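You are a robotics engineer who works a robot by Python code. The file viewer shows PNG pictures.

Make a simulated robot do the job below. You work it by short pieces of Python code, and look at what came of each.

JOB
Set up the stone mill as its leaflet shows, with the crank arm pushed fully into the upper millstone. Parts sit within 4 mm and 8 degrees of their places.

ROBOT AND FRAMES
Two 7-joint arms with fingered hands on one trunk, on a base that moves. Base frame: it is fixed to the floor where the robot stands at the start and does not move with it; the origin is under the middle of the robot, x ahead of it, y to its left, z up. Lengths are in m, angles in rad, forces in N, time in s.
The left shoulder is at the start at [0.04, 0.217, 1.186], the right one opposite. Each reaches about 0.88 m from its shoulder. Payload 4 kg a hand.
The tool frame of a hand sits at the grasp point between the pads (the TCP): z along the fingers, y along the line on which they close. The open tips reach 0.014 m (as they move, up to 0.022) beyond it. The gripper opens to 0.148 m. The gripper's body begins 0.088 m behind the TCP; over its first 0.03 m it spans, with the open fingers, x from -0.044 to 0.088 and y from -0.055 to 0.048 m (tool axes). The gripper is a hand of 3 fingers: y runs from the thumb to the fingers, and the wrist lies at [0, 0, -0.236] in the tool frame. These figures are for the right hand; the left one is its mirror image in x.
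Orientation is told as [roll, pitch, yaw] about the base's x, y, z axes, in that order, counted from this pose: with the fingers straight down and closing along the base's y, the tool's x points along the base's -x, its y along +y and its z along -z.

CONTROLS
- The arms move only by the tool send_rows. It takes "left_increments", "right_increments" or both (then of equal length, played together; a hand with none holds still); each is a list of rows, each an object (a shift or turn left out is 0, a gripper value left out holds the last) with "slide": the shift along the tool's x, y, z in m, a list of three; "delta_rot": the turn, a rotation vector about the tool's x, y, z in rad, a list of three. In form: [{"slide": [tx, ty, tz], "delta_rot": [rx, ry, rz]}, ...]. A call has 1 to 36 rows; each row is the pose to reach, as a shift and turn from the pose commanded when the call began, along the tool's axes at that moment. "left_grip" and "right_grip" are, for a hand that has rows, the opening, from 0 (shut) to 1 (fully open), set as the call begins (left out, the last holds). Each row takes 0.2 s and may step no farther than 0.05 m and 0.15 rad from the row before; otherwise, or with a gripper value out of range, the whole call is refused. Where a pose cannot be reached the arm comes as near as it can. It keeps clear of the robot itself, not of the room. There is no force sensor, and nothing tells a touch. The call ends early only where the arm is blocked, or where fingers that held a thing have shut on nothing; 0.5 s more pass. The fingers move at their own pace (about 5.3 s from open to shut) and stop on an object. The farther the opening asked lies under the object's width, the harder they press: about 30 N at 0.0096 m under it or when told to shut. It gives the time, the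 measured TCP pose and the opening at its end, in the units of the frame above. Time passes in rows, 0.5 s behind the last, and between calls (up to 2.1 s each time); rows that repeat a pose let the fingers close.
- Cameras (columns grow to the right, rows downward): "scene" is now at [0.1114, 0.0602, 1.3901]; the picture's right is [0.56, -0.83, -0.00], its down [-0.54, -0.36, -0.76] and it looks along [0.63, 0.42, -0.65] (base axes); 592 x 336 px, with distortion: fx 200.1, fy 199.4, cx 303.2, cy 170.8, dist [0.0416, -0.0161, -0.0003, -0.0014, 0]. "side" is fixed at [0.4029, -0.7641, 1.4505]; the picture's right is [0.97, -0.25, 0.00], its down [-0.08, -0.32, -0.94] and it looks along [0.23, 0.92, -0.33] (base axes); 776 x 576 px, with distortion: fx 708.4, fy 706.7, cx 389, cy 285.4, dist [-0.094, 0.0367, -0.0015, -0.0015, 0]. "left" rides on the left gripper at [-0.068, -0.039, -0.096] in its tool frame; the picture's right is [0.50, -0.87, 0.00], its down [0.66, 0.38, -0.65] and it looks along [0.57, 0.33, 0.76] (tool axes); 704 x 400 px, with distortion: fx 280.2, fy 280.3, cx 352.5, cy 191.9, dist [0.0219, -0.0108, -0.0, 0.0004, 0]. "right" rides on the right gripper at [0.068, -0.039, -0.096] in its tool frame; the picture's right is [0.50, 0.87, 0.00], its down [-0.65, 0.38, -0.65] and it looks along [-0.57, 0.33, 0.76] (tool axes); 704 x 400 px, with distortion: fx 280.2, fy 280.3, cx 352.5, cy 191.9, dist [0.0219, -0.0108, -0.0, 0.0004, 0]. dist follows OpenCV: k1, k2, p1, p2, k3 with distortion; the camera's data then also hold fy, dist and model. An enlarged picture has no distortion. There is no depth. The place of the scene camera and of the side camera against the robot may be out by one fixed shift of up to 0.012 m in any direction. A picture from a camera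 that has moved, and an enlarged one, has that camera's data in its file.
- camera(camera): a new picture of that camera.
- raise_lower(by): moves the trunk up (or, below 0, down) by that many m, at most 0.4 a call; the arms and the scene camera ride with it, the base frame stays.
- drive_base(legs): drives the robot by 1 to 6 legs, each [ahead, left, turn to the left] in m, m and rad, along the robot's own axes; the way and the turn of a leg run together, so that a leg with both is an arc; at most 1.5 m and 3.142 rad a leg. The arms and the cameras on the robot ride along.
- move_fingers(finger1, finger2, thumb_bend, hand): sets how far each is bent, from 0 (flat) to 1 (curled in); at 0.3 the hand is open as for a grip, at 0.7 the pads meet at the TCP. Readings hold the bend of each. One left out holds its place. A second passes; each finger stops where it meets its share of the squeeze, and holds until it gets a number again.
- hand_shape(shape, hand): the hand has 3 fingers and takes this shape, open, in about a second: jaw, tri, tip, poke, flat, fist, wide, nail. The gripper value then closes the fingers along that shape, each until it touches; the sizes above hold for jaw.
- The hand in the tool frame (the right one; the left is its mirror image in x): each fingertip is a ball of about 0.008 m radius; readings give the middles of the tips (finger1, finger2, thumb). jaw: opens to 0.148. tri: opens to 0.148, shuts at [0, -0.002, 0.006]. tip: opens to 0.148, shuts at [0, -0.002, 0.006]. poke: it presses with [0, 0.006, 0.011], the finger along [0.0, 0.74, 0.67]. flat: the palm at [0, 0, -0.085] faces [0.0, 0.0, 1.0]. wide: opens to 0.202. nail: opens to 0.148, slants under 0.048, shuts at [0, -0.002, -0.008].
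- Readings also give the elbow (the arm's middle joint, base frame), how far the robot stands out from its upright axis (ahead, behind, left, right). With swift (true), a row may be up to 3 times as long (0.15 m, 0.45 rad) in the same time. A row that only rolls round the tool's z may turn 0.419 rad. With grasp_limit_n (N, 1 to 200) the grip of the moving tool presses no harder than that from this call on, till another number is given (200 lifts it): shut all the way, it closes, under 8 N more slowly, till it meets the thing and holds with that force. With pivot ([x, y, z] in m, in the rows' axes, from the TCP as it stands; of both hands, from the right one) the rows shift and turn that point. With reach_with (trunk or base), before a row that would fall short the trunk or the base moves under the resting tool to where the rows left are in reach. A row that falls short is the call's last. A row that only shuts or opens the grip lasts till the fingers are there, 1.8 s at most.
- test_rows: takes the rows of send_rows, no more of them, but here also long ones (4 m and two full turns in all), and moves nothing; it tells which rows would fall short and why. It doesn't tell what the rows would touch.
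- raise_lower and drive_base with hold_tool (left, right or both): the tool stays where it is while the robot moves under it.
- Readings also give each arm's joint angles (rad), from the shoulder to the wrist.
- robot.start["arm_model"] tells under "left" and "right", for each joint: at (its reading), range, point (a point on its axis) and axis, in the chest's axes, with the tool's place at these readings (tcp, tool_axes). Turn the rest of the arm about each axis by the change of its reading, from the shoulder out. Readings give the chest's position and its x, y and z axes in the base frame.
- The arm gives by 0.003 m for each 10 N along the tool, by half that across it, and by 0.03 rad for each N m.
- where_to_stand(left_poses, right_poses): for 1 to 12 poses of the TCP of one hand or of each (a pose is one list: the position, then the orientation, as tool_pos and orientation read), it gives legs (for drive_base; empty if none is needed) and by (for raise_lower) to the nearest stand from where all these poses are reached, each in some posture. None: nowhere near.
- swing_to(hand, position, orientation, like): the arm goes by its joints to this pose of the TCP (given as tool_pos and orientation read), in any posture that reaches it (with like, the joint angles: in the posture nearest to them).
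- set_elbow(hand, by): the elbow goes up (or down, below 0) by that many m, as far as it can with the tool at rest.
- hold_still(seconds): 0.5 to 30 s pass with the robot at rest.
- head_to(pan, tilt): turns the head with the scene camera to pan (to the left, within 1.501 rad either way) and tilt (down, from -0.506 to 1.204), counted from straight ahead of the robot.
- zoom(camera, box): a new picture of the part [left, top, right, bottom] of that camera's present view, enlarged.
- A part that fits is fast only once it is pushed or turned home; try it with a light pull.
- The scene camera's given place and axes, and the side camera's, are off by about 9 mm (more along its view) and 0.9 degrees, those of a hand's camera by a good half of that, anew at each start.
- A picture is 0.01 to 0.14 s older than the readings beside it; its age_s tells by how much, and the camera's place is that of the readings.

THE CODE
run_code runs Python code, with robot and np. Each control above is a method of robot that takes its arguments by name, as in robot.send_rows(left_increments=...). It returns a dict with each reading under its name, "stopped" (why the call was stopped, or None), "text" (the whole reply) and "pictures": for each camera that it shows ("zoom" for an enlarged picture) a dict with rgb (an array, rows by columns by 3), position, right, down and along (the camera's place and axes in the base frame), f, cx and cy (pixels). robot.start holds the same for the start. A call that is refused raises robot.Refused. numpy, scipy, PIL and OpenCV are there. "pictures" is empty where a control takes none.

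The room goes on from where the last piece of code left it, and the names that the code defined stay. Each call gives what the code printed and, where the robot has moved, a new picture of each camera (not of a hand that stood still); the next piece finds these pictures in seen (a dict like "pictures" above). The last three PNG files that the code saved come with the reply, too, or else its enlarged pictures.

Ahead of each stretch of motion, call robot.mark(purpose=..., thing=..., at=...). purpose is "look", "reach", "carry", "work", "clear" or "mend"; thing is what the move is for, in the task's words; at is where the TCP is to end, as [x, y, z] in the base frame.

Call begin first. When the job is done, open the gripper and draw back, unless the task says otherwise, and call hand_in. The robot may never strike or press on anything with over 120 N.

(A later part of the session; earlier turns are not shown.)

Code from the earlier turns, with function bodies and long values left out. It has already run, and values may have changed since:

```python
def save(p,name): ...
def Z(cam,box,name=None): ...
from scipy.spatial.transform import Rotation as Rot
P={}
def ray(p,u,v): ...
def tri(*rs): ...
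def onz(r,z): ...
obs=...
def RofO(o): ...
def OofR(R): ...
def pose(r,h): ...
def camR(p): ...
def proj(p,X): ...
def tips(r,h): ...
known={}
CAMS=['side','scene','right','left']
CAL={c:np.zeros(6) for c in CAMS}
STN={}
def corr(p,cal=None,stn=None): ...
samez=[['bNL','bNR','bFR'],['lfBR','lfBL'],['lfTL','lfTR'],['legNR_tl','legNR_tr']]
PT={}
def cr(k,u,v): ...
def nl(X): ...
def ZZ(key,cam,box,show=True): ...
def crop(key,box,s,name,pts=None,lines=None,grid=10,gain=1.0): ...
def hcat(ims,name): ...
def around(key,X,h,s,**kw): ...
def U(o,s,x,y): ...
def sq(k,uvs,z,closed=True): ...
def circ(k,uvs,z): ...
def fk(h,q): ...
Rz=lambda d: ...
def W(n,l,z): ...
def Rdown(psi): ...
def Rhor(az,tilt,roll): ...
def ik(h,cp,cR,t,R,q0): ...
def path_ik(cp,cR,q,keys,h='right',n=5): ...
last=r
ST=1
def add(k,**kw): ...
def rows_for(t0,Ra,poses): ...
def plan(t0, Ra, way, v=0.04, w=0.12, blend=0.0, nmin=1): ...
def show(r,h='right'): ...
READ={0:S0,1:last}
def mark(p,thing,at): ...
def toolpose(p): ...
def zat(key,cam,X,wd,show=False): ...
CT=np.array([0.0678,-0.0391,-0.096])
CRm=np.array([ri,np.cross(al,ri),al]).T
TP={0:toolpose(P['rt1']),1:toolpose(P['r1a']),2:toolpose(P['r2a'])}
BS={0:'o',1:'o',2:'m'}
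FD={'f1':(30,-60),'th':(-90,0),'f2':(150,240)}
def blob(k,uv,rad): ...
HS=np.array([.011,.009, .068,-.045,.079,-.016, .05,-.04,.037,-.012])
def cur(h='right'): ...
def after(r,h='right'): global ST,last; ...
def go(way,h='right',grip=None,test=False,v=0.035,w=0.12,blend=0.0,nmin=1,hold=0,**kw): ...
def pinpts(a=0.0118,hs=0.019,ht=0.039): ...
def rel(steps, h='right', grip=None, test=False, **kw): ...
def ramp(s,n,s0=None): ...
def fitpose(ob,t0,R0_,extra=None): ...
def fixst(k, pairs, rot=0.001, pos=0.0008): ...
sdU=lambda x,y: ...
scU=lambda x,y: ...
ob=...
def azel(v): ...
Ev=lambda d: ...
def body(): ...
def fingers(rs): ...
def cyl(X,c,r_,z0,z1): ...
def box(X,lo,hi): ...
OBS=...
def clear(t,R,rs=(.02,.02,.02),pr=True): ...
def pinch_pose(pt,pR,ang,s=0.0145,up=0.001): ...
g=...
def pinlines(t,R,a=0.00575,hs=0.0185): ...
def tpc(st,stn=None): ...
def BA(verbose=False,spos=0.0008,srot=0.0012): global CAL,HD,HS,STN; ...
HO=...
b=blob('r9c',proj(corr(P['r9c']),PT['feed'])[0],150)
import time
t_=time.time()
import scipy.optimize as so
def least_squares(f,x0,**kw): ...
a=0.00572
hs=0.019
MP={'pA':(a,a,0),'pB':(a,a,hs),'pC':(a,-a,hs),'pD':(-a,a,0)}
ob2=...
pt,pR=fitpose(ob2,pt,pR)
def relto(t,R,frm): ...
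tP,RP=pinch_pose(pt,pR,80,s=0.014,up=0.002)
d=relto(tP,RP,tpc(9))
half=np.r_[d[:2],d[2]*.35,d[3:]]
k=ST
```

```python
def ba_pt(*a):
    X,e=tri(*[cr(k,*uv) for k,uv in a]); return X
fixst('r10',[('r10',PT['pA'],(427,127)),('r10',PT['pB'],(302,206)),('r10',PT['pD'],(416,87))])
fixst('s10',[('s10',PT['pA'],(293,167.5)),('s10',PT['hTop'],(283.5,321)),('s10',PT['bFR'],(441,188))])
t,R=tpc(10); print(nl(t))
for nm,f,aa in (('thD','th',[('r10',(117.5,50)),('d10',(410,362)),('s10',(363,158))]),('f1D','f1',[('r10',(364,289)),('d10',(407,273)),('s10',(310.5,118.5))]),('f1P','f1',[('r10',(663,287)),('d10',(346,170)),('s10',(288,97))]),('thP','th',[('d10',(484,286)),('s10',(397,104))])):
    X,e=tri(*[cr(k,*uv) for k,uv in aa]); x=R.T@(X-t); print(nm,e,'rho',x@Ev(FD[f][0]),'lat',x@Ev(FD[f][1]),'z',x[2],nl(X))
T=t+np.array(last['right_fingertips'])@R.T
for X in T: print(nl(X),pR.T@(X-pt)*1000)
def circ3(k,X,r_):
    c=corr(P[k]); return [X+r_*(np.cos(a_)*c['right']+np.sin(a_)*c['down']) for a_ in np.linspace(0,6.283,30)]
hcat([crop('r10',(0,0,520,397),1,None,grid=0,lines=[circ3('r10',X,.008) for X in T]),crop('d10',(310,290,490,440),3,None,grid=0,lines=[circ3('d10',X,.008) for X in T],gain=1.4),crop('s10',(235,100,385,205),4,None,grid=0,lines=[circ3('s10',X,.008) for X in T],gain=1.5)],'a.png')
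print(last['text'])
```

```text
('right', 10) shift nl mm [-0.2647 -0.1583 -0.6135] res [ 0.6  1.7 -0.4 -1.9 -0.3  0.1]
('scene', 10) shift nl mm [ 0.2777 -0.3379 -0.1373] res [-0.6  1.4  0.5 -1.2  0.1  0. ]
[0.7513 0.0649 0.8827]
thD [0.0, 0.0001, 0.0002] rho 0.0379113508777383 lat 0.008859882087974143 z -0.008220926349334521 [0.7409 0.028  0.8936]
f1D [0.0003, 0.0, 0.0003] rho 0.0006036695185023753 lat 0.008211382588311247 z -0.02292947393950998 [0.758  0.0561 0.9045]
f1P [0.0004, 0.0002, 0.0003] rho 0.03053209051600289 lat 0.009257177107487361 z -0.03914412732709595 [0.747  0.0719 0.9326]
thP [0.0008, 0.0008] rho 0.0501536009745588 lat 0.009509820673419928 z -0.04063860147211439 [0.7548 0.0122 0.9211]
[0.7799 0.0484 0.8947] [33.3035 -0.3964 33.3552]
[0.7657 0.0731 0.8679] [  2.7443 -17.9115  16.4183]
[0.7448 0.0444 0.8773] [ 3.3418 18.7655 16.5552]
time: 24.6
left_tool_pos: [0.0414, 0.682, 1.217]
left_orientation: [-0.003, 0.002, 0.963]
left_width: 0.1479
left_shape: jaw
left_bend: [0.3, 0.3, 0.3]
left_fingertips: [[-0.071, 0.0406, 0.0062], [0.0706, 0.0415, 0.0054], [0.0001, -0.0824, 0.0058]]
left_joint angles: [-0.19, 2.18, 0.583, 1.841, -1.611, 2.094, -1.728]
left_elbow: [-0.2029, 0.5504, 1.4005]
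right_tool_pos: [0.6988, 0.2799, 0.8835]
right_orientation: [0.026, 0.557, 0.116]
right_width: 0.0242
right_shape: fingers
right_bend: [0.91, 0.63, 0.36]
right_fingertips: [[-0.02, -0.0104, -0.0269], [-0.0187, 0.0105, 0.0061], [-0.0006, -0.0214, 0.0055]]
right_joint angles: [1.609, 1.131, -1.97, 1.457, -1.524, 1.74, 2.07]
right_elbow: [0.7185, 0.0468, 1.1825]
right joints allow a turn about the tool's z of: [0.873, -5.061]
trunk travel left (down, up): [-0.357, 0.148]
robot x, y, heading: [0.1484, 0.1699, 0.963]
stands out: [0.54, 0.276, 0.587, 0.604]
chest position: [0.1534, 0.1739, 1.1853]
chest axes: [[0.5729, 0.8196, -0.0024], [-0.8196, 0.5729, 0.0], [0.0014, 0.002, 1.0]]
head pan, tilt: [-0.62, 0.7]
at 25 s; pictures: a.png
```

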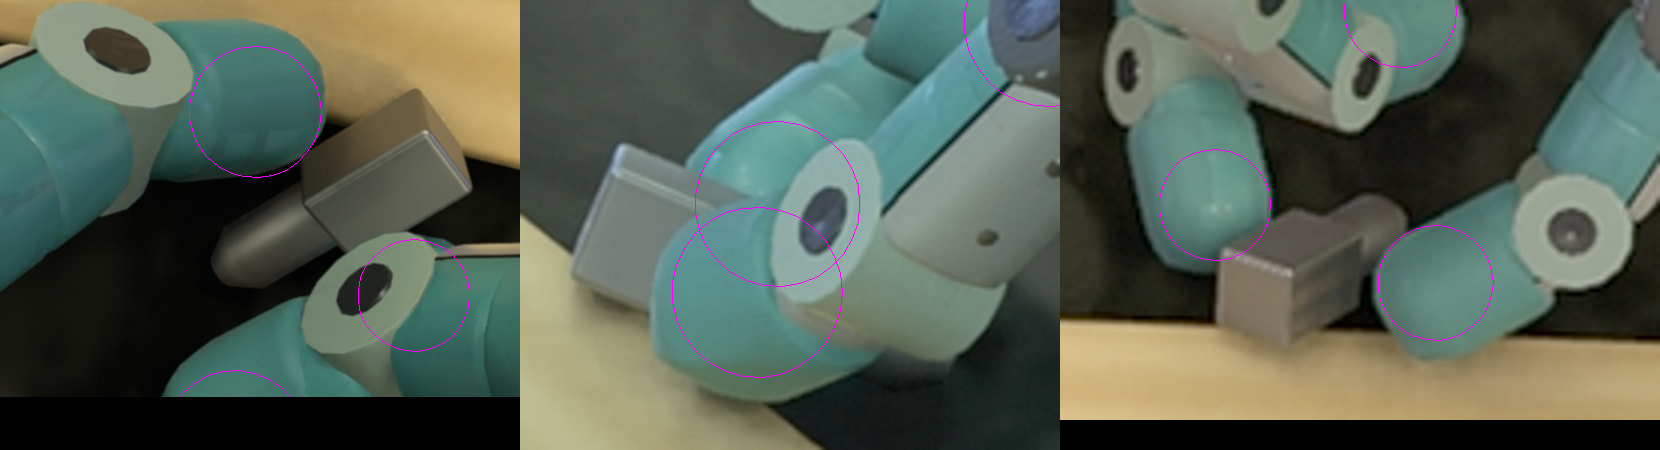

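```python
rel([(0,0,1.2)])
after(robot.move_fingers(finger2=0.7,thumb_bend=0.7,hand='right'))
def trio(g,wr=200,dz=0.02,showp=True):
    k=ST; zat(f'r{k}','right',g,wr,showp);zat(f'd{k}','side',g+[0,0,dz],129,showp);zat(f's{k}','scene',g,98,showp)
trio(g)
```

```text
t 25.5 stopped None | nl [0.7502 0.0649 0.8838] rpy [  1.55  32.14 -10.2 ] w 0.0291 bend [0.94, 0.63, 0.36] 
 q [1.609, 1.133, -1.97, 1.459, -1.522, 1.74, 2.07] elbow [ 0.7016 -0.1654  1.1805] chest [0.1538, 0.1742, 1.1853] 
 tips [[-0.019, -0.0108, -0.0323], [-0.0187, 0.0105, 0.0061], [-0.0006, -0.0214, 0.0055]]
 ST 11 cam-derived [0.7513 0.0654 0.8854] [  1.65  32.15 -10.07]
["right joints allow a turn about the tool's z of: [0.873, -5.061]"]
t 27.1 stopped None | nl [0.7508 0.0658 0.8825] rpy [ 1.89 32.09 -9.97] w 0.0365 bend [0.98, 0.67, 0.38] 
 q [1.607, 1.134, -1.969, 1.463, -1.52, 1.733, 2.07] elbow [ 0.6978 -0.1666  1.1807] chest [0.1541, 0.1746, 1.1853] 
 tips [[-0.0192, -0.0106, -0.041], [-0.0109, 0.0056, 0.0054], [0.001, -0.026, 0.0046]]
 ST 12 cam-derived [0.7525 0.0658 0.8827] [ 1.86 32.01 -9.93]
at 28 s; pictures: scene, right, side, r12.png, d12.png, s12.png
```

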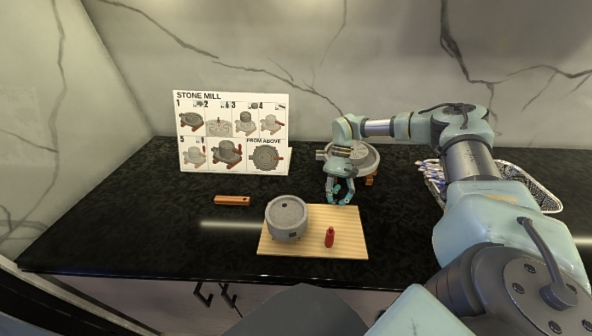

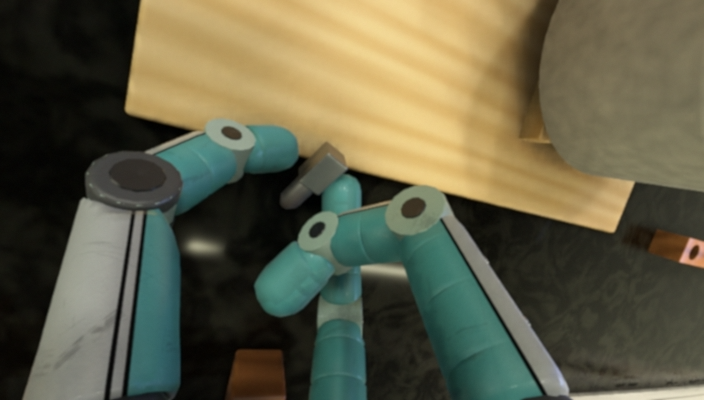

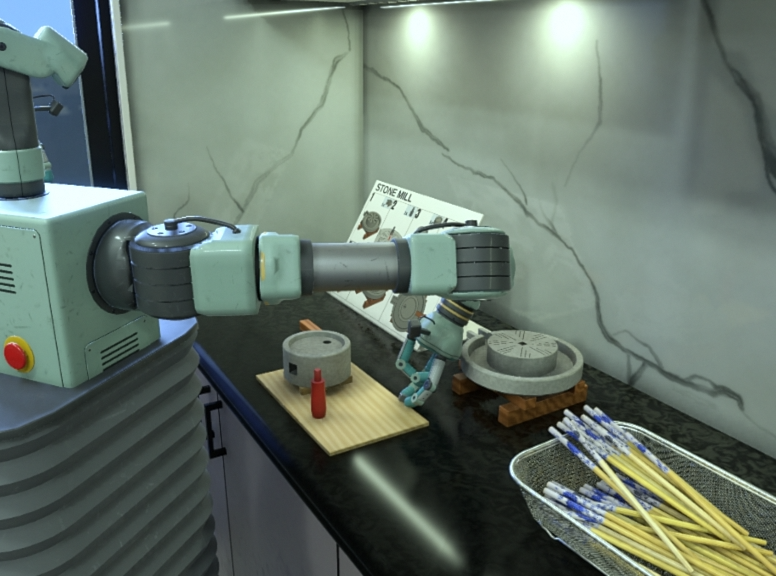

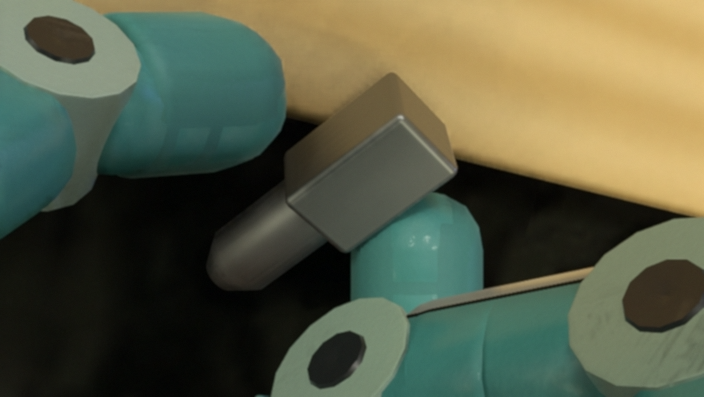

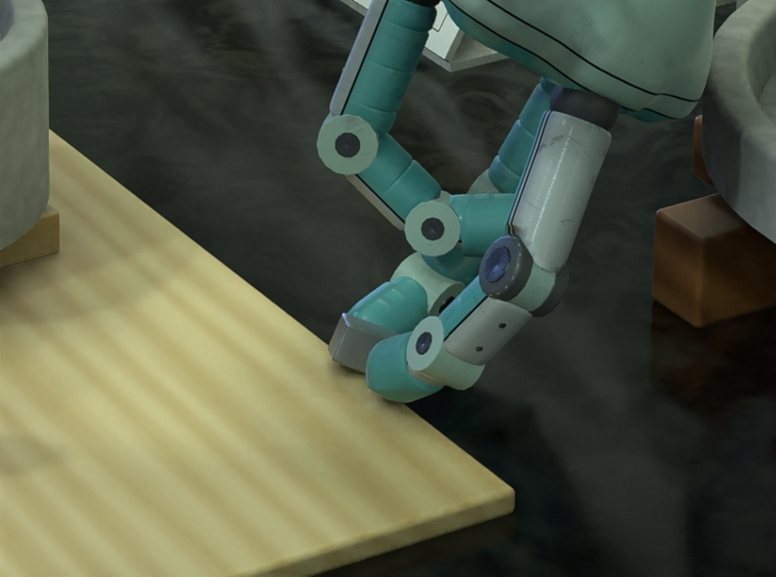

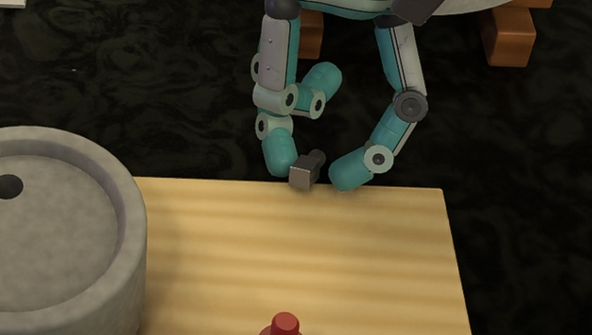

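```python
rel([(0.5,1.0,2),(0.8,1.5,4)])
trio(g)
```

```text
t 28.8 stopped None | nl [0.7512 0.0672 0.8864] rpy [ 1.89 32.09 -9.97] w 0.0419 bend [1.0, 0.7, 0.39] 
 q [1.614, 1.133, -1.967, 1.463, -1.524, 1.742, 2.07] elbow [ 0.6974 -0.1652  1.1841] chest [0.1542, 0.1746, 1.1853] 
 tips [[-0.018, -0.0096, -0.0463], [-0.0069, 0.0043, 0.0066], [0.0003, -0.033, 0.0044]]
 ST 13 cam-derived [0.7517 0.0673 0.8872] [ 1.85 32.11 -9.93]
["right joints allow a turn about the tool's z of: [0.873, -5.061]"]
at 29 s; pictures: scene, right, side, r13.png, d13.png, s13.png
```

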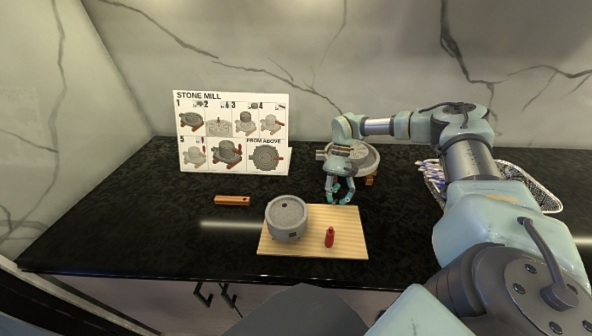

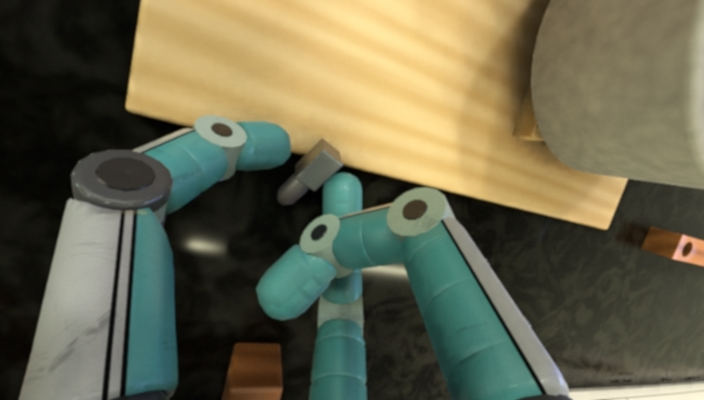

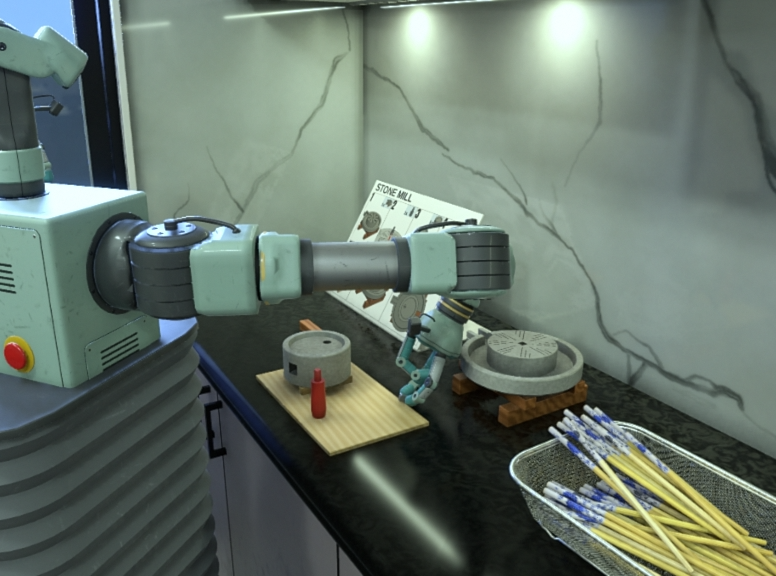

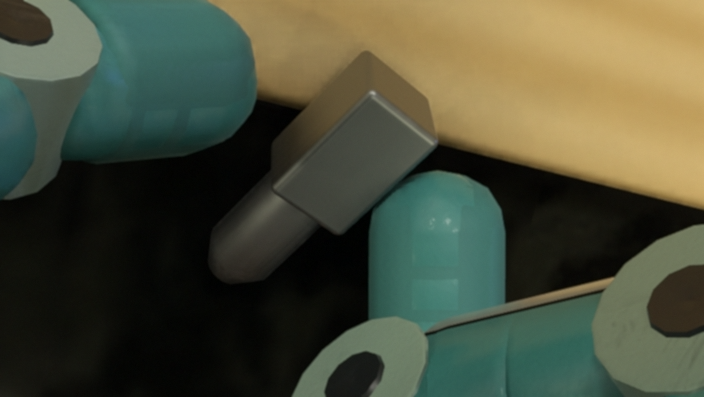

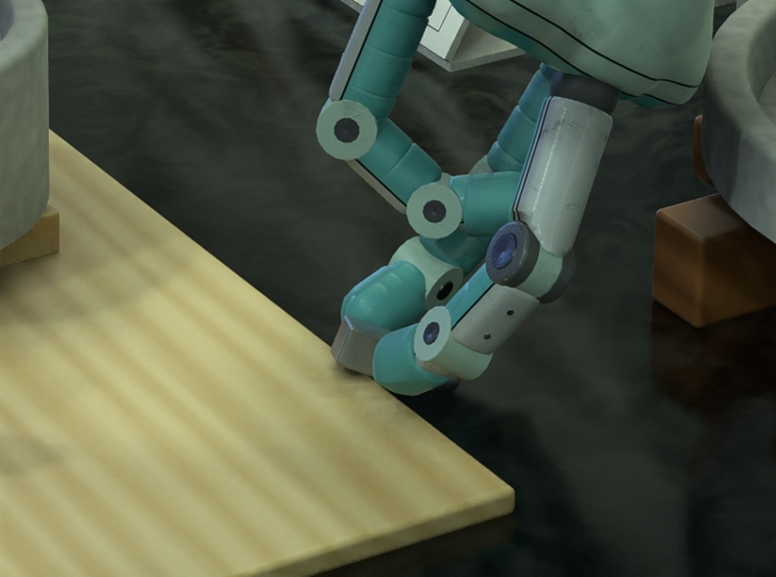

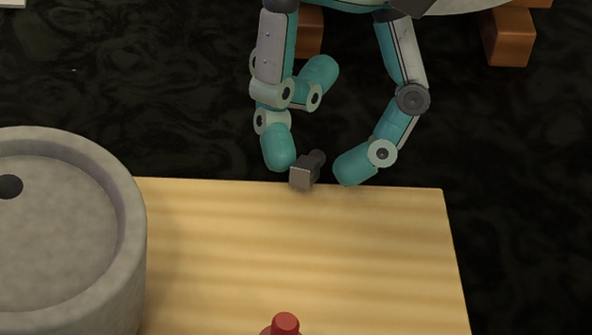

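```python
after(robot.move_fingers(finger2=0.63,thumb_bend=0.62,hand='right'))
trio(g)
```

```text
t 30.1 stopped None | nl [0.7513 0.0673 0.8866] rpy [ 1.89 32.09 -9.97] w 0.0338 bend [1.0, 0.66, 0.63] 
 q [1.614, 1.133, -1.967, 1.461, -1.524, 1.742, 2.07] elbow [ 0.6974 -0.1652  1.1841] chest [0.1542, 0.1745, 1.1853] 
 tips [[-0.018, -0.0096, -0.0463], [-0.0133, 0.0078, 0.006], [-0.0002, -0.0165, -0.0007]]
 ST 14 cam-derived [0.7518 0.0674 0.8873] [ 1.86 32.12 -9.92]
at 31 s; pictures: scene, right, side, r14.png, d14.png, s14.png
```

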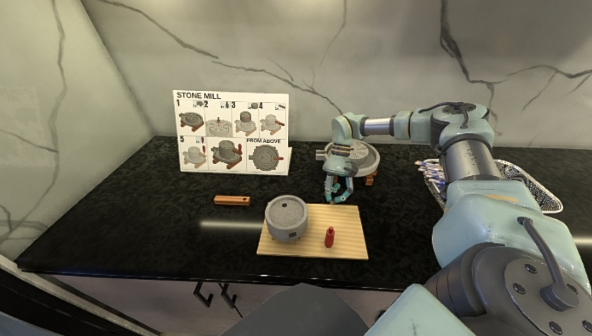

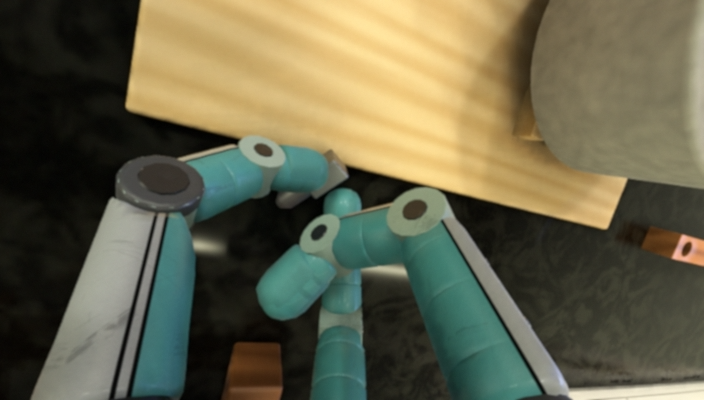

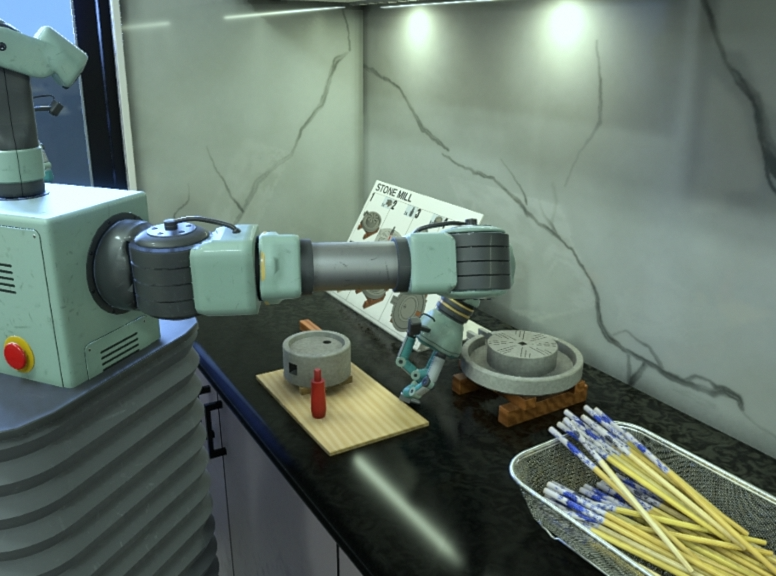

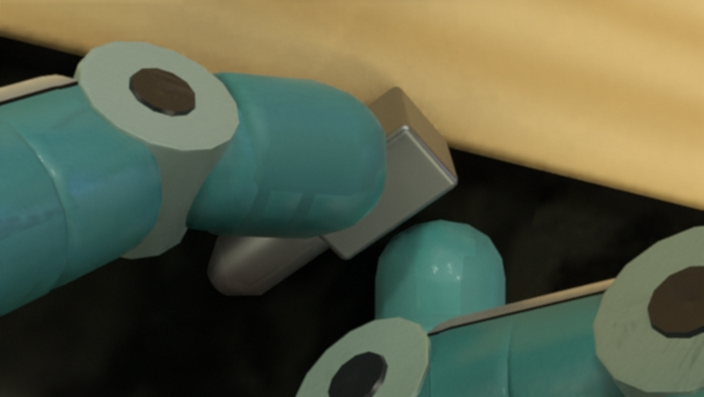

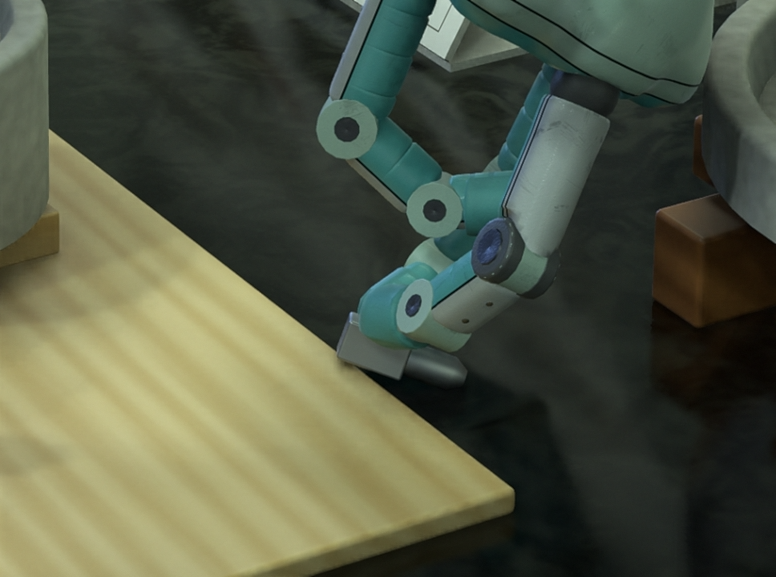

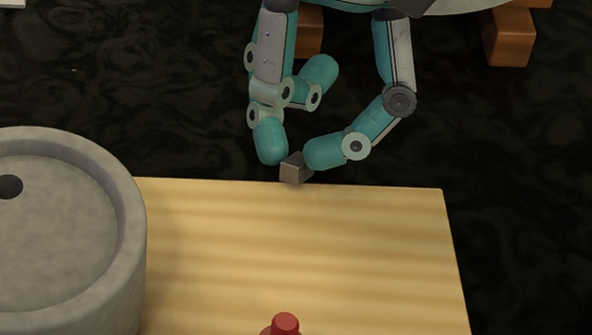

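```python
rel([(0,0,6),(0,0,14),(0,0,22)],grasp_limit_n=200)
trio(g)
```

```text
t 31.7 stopped None | nl [0.7508 0.0666 0.9066] rpy [ 1.89 32.09 -9.97] w 0.0337 bend [1.0, 0.63, 0.63] 
 q [1.662, 1.145, -1.963, 1.478, -1.541, 1.796, 2.072] elbow [ 0.6965 -0.1662  1.1886] chest [0.1542, 0.1745, 1.1853] 
 tips [[-0.018, -0.0096, -0.0463], [-0.018, 0.0103, 0.0057], [-0.0002, -0.0165, -0.0007]]
 ST 15 cam-derived [0.7525 0.0665 0.9075] [ 1.87 32.04 -9.93]
["right joints allow a turn about the tool's z of: [0.873, -5.061]"]
at 32 s; pictures: scene, right, side, r15.png, d15.png, s15.png
```

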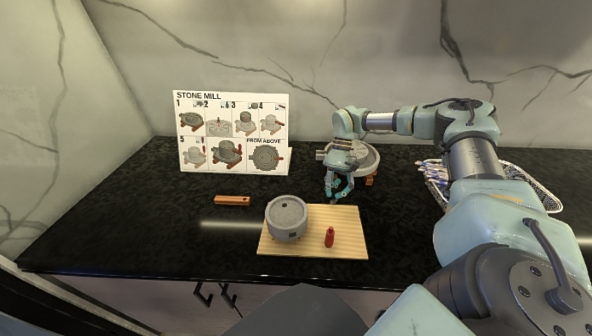

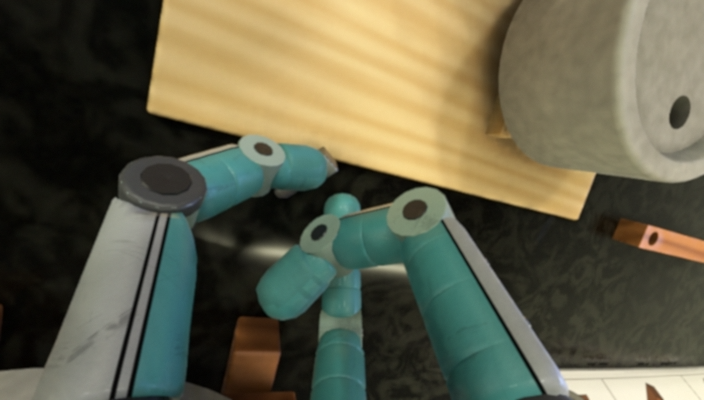

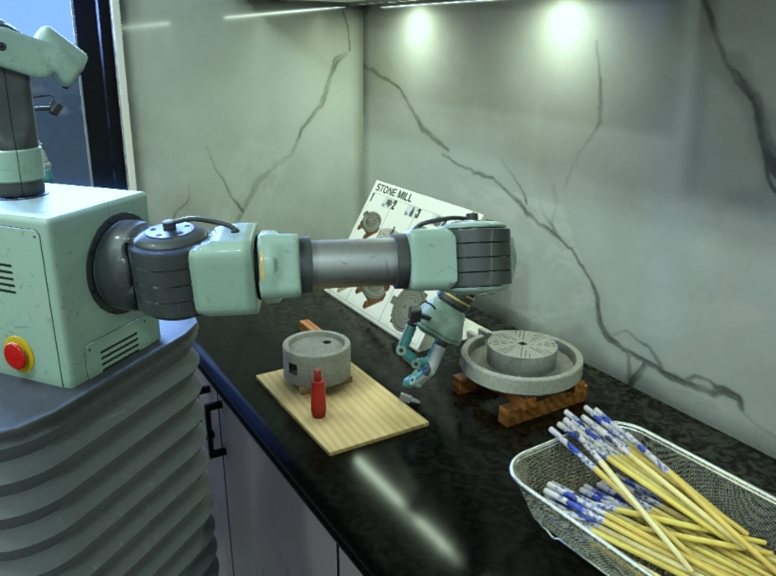

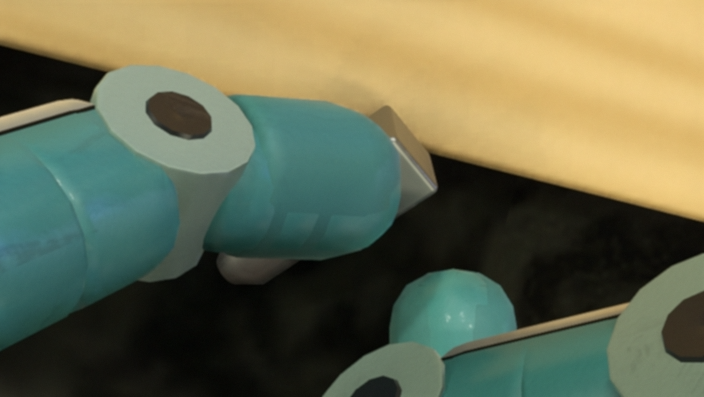

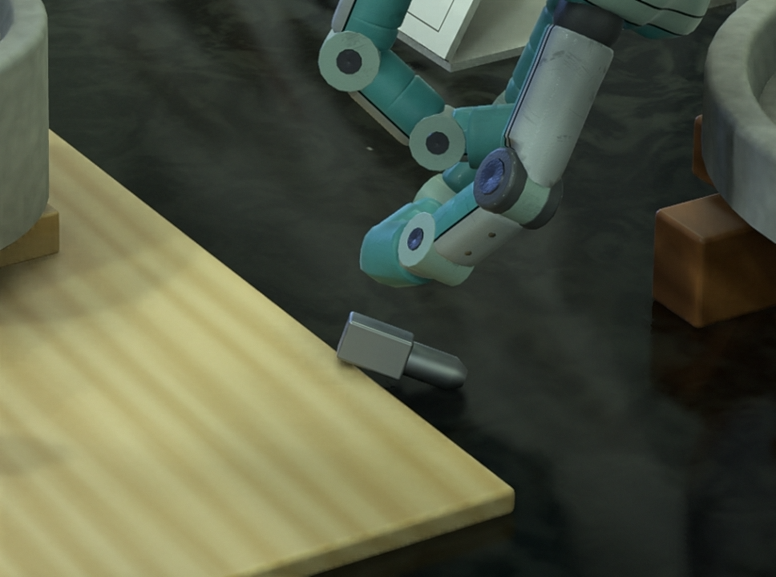

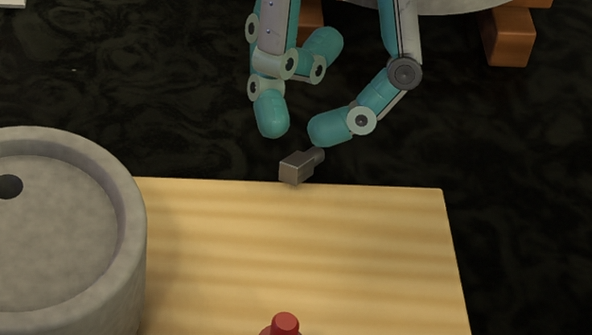

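```python
hcat([crop('d15',(325,290,485,410),5,None,grid=20,gain=1.4),crop('s15',(268,135,334,195),10,None,gain=1.6)],'a.png')
```

```text
at 32 s; pictures: a.png
```

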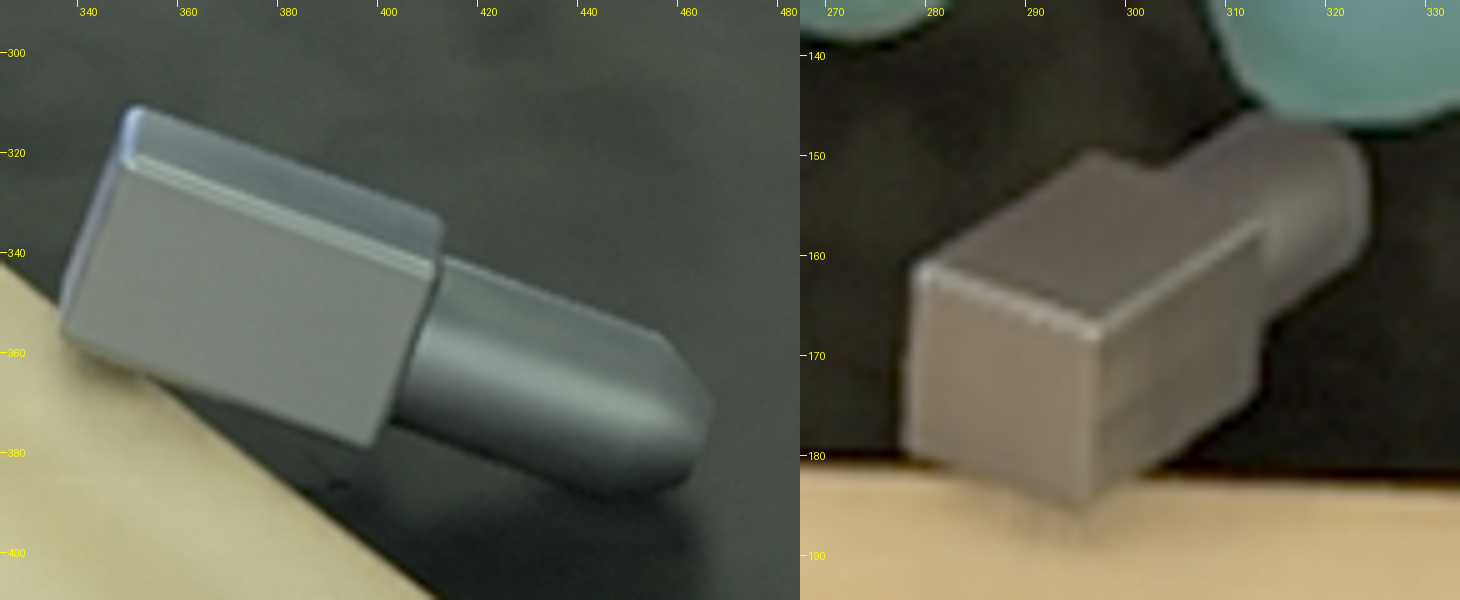

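```python
fixst('s15',[('s15',PT['hTop'],(284,322)),('s15',PT['bFR'],(442,188.5))])
sdU2=lambda x,y:U((325,290),5,x,y); scU2=lambda x,y:U((268,135),10,x-800,y)
ob=[('d15',(a,-a,0),sdU2(131,100)),('d15',(a,a,0),sdU2(127,164)),('d15',(-a,a,0),sdU2(59,334)),('d15',(a,-a,hs),sdU2(445,215)),('d15',(a,a,hs),sdU2(441,272)),('d15',(-a,a,hs),sdU2(373,451)),
('s15',(a,-a,0),scU2(917,265)),('s15',(a,a,0),scU2(1096,335)),('s15',(-a,a,0),scU2(1084,512)),('s15',(-a,-a,0),scU2(902,447)),('s15',(a,-a,hs),scU2(1093,148)),('s15',(a,a,hs),scU2(1266,218)),('s15',(-a,a,hs),scU2(1257,390))]
pt,pR=fitpose(ob,pt,pR); print(nl(pt),azel(pR[:,2]),azel(pR[:,1]),nl(pt+pR@[-.0047,0,.033]))
def fingers(rs):
    S=[]
    for d,r_ in zip((30,150,270),rs):
        if r_ is None: continue
        c=Ev(d)*r_+[0,0,.006]; an=np.radians(np.interp(r_,[0,.025,.082],[54,52,-11])); ax=-np.sin(an)*Ev(d)+[0,0,np.cos(an)]; do=np.cos(an)*Ev(d)+[0,0,np.sin(an)]
        S.append((*c,.0084))
        for sg in(1,-1): S.append((*(c+ax*.0035+do*.0043+sg*.0035*Ev(d+90)),.005))
        S.append((*(c-ax*.0207),.0105)); S.append((*(Ev(d)*(.0425+.3*r_)+[0,0,-.039]),.012))
    return np.array(S)
OBS['counter']=lambda X:box(X,(.495,-2,0),(1.15,.9,.860)); OBS['board']=lambda X:box(X,(.565,-.02,.85),(.7452,.28,.866))
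RV=np.eye(3); PIN=np.array([0,0.0078,0.006])
for ang in(80,85,90):
  for ro in(0,4):
    t,R=pinch_pose(pt,pR@Rz(ro),ang,s=.0135,up=.003); print(ang,ro,azel(-R[:,2])); clear(t,R,(.0195,.0195,None))
print('before'); clear(*tpc(10),(None,.0214,.0214));
```

```text
('scene', 15) shift nl mm [ 0.1718 -0.5124 -0.0972] res [ 0.6 -0.4 -0.5  0.6]
res [ 0.6  0.2  0.1 -1.4  0.1  1.1 -0.1 -0.4 -0.  -0.3 -0.1  0.3  0.4  0.2  0.3  0.  -0.4  0.6  0.   0.2 -0.   0.2  0.3 -0.2 -0.8  0.5]
[0.7442 0.0671 0.8744] [-38.1 -18.1] [-124.3   11.5] [0.7671 0.0478 0.8598]
80 0 [-14.2  59.4]
{'counter': (-2.1, 15), 'board': (-1.2, 21), 'basin': (10.6, 6), 'stand': (26.4, 18)}
80 4 [-21.6  60.8]
{'counter': (-1.1, 15), 'board': (-2.1, 21), 'basin': (12.8, 6), 'stand': (27.0, 18)}
85 0 [-9.7 64. ]
{'counter': (-1.9, 15), 'board': (-0.7, 21), 'basin': (18.9, 6), 'stand': (28.7, 18)}
85 4 [-18.3  65.5]
{'counter': (-0.9, 15), 'board': (-1.6, 21), 'basin': (21.1, 6), 'stand': (29.2, 18)}
90 0 [-3.5 68.3]
{'counter': (-1.7, 15), 'board': (-0.2, 21), 'basin': (27.9, 6), 'stand': (31.3, 18)}
90 4 [-13.5  70.2]
{'counter': (-0.7, 15), 'board': (-1.0, 21), 'basin': (30.0, 6), 'stand': (31.8, 18)}
before
{'counter': (-2.6, 15), 'board': (-0.4, 21), 'basin': (11.7, 7), 'stand': (25.7, 2)}
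at 32 s; pictures: none, as the robot has not moved
```

```python
tP,RP=pinch_pose(pt,pR@Rz(2),85,s=.013,up=.0033); clear(tP,RP,(.0195,.0195,None)); clear(tP,RP,(.0155,.0155,None))
t0,Ra=cur(); tE=tP+[0,0,.022]; dr=Rot.from_matrix(RP@(Ra@Rz(-240)).T).as_rotvec(); print(np.degrees(dr))
n=33; sp=np.minimum(np.minimum(np.arange(n)+1,n-np.arange(n))/2.7,1); u=np.cumsum(sp)/sp.sum()
ps=[(t0+(tE-t0)*s+[0,0,.028*np.sin(np.pi*s)],Rot.from_rotvec(dr*s).as_matrix()@Ra@Rz(-240*s)) for s in u]
def pathclear(ps,rs=(.02,.02,.02)):
    o=[clear(t,R,rs,False) for t,R in ps]; print({k:min((x[k],i) for i,x in enumerate(o)) for k in o[0] if min(x[k][0] for x in o)<40})
pathclear(ps)
def play(ps,h='right',grip=None,frm=None,**kw):
    t0,Ra=frm or cur(h); a_={h+'_increments':rows_for(t0,Ra,ps)}; tx=robot.test_rows(**a_)['text']
    if 'every row is in reach' not in tx: print('NOT RUN:',tx); return None
    if grip is not None: a_[h+'_grip']=grip
    return after(robot.send_rows(**a_,**kw),h)
mark('mend','pivot pin',tP)
if min(clear(t,R,(.02,.02,.02),False)[k][0] for t,R in ps for k in OBS)>10:
    play(ps,grip=0.165); g=pt+pR[:,2]*.015; trio(g)
```

```text
{'counter': (-1.0, 15), 'board': (-1.0, 21), 'basin': (20.5, 6), 'stand': (29.2, 18)}
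{'counter': (0.4, 15), 'board': (-0.5, 21), 'basin': (20.5, 6), 'stand': (30.2, 18)}
[ 2.2805 -6.7737  3.0633]
{'counter': ((20.8, 15), 32), 'board': ((20.1, 21), 32), 'basin': ((16.9, 13), 20), 'lower': ((15.4, 13), 18), 'stand': ((28.4, 23), 0)}
NOT RUN: right hand would fall short: row 24, 25, 26, 27, 28, 29, 30, 31, 32, 33 (row 24: joint 6, 7 at its end (1 is at the shoulder); short by 0.001 m and 1.693 rad; another posture of the arm reaches the last pose; with reach_with the robot looks for a place from which the rows are in reach)
right fingertips at the last pose, as now bent (base frame): [[0.705, 0.267, 0.952], [0.7, 0.259, 0.898], [0.686, 0.285, 0.911]]
at 32 s; pictures: scene, side, r15.png, d15.png, s15.png
```

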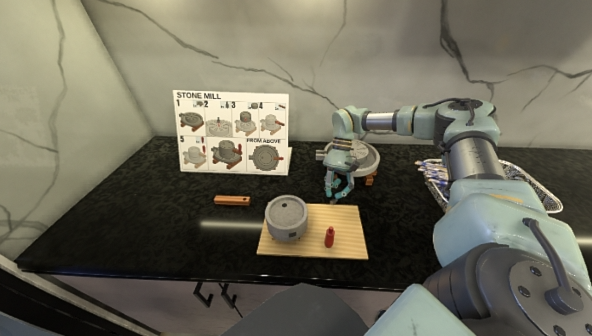

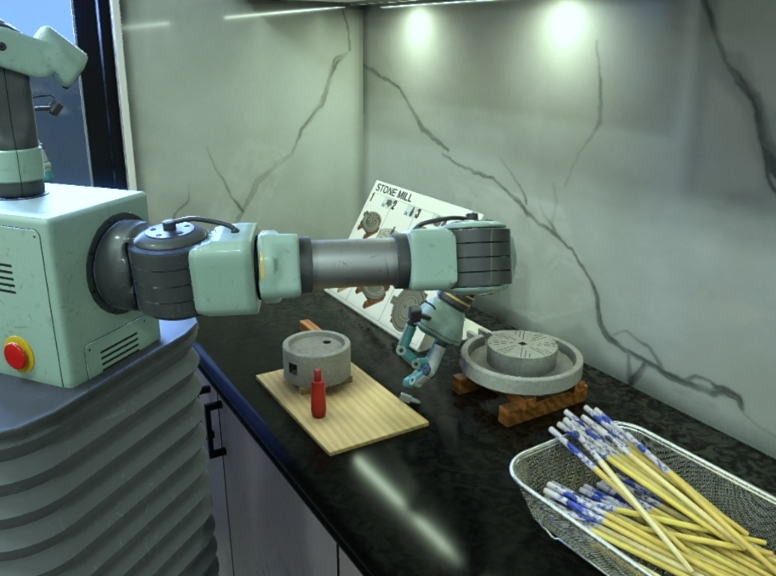

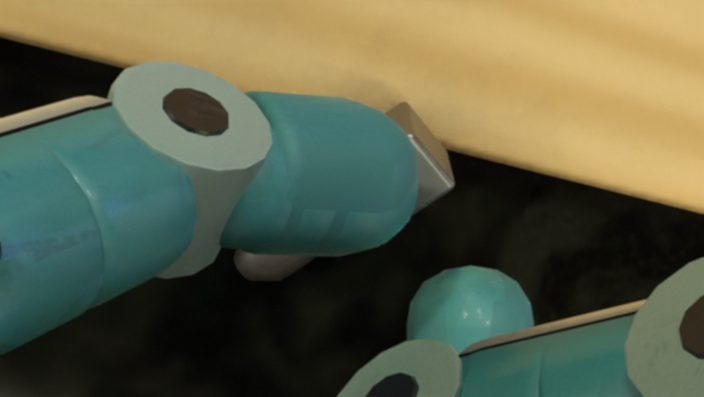

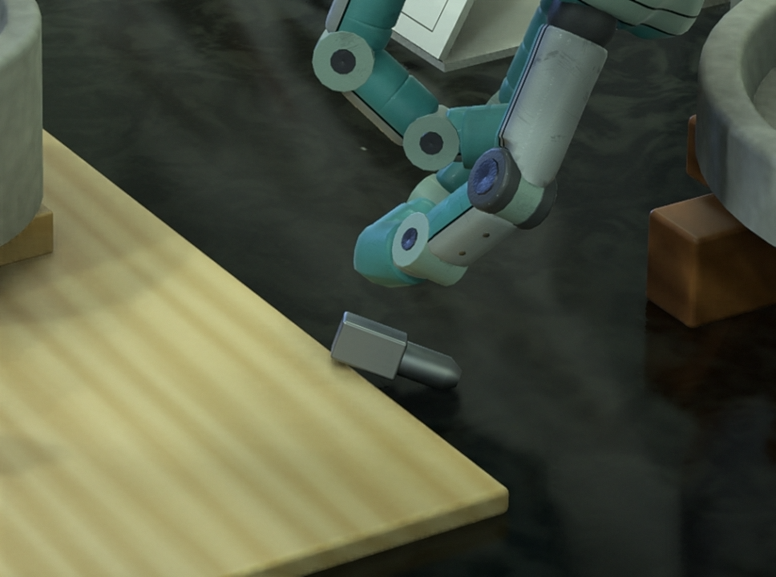

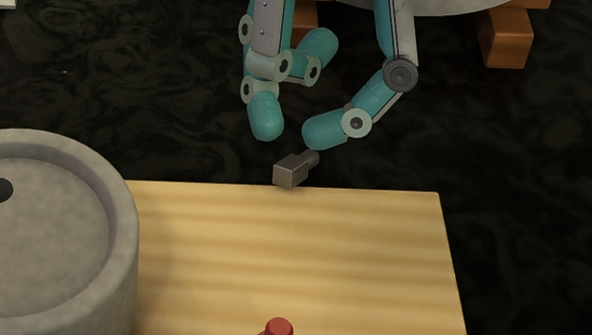

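```python
def rows_for(t0,Ra,poses):
    out=[];prev=np.zeros(3)
    for t,R in poses:
        rv=Rot.from_matrix(Ra.T@R).as_rotvec(); m=np.linalg.norm(rv)
        if m>1e-6:
            alt=rv*(1-2*np.pi/m)
            if np.linalg.norm(alt-prev)<np.linalg.norm(rv-prev): rv=alt
        prev=rv; out.append({'slide':[float(v) for v in Ra.T@(t-t0)],'delta_rot':[float(v) for v in rv]})
    return out
if play(ps,grip=0.165): trio(g)
```

```text
t 38.7 stopped None | nl [0.7501 0.0626 0.9051] rpy [ -23.32   -9.74 -125.19] w 0.0245 bend [0.64, 0.64, 0.63] 
 q [1.681, 1.189, -1.943, 1.607, -1.637, 1.717, -2.035] elbow [ 0.6915 -0.183   1.1945] chest [0.1542, 0.1745, 1.1859] 
 tips [[0.0172, 0.0103, 0.006], [-0.0178, 0.0093, 0.0055], [0.0002, -0.0202, 0.0054]]
 ST 16 cam-derived [0.7518 0.0639 0.9049] [ -23.38   -9.68 -125.12]
["right joints allow a turn about the tool's z of: [5.061, -0.873]"]
at 39 s; pictures: scene, right, side, r16.png, d16.png, s16.png
```

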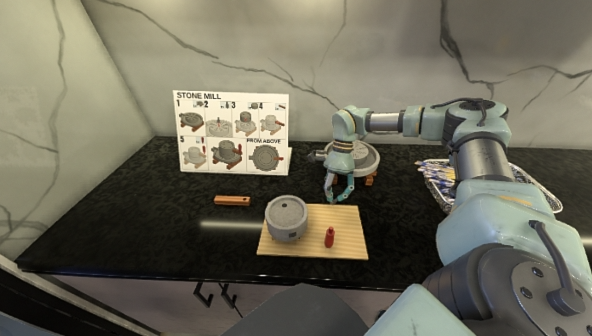

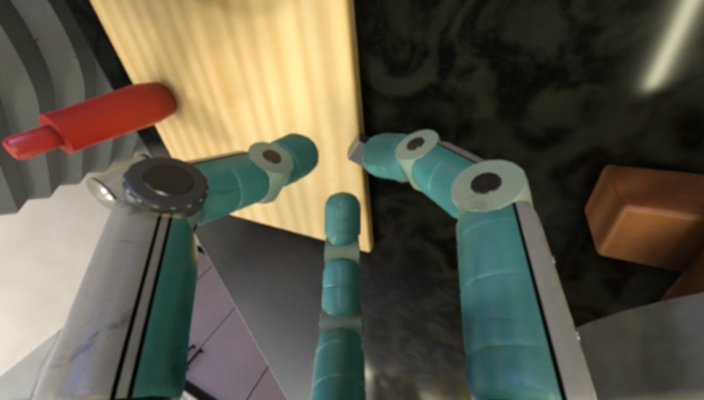

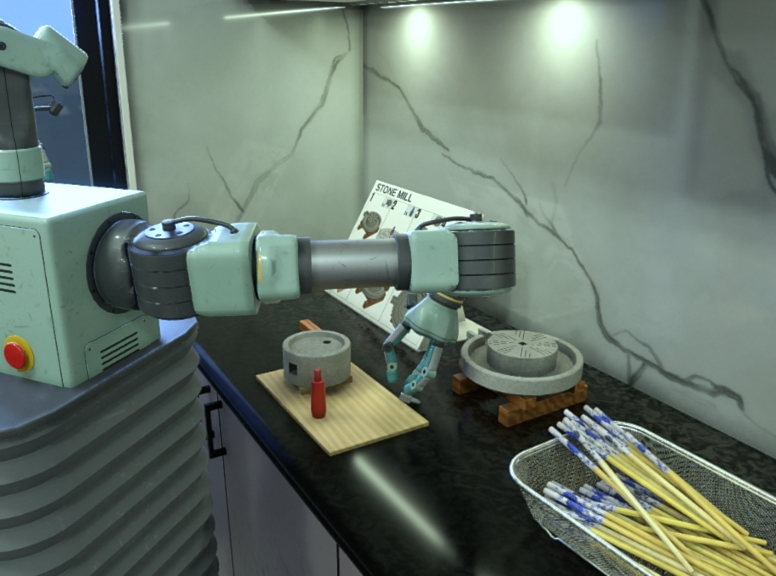

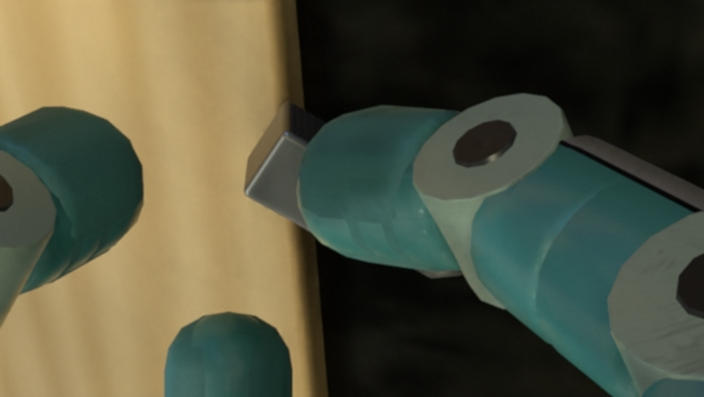

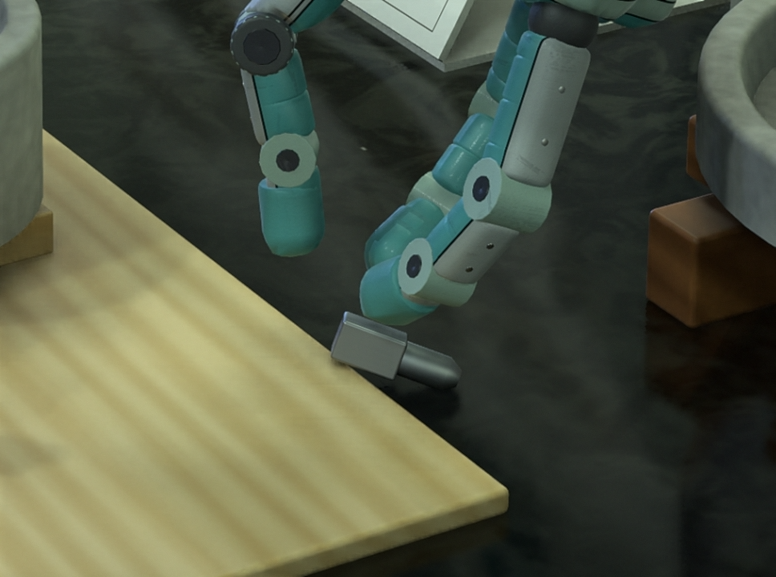

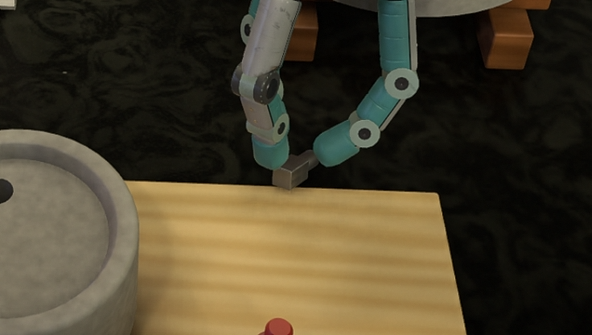

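```python
zat('r16b','right',PT['hTop'],200,0)
after(robot.move_fingers(finger1=0.643,finger2=0.643,thumb_bend=1.0,hand='right'))
trio(g,showp=False)
save(P['r16b'],'a.png'); save(P['d17'],'b.png'); save(P['r17'],'c.png'); print(proj(corr(P['r16b']),PT['hTop']))
```

```text
t 40.0 stopped None | nl [0.7501 0.0626 0.9051] rpy [ -23.32   -9.74 -125.07] w 0.0371 bend [0.64, 0.64, 1.0] 
 q [1.681, 1.189, -1.943, 1.609, -1.637, 1.717, -2.035] elbow [ 0.6915 -0.183   1.1945] chest [0.1542, 0.1745, 1.1859] 
 tips [[0.0172, 0.0103, 0.006], [-0.0155, 0.01, 0.0059], [0.0002, 0.0279, -0.0401]]
 ST 17 cam-derived [0.7518 0.064  0.9049] [ -23.37   -9.68 -125.11]
[[ 51.4673 198.6217]]
at 40 s; pictures: scene, right, side, a.png, b.png, c.png
```

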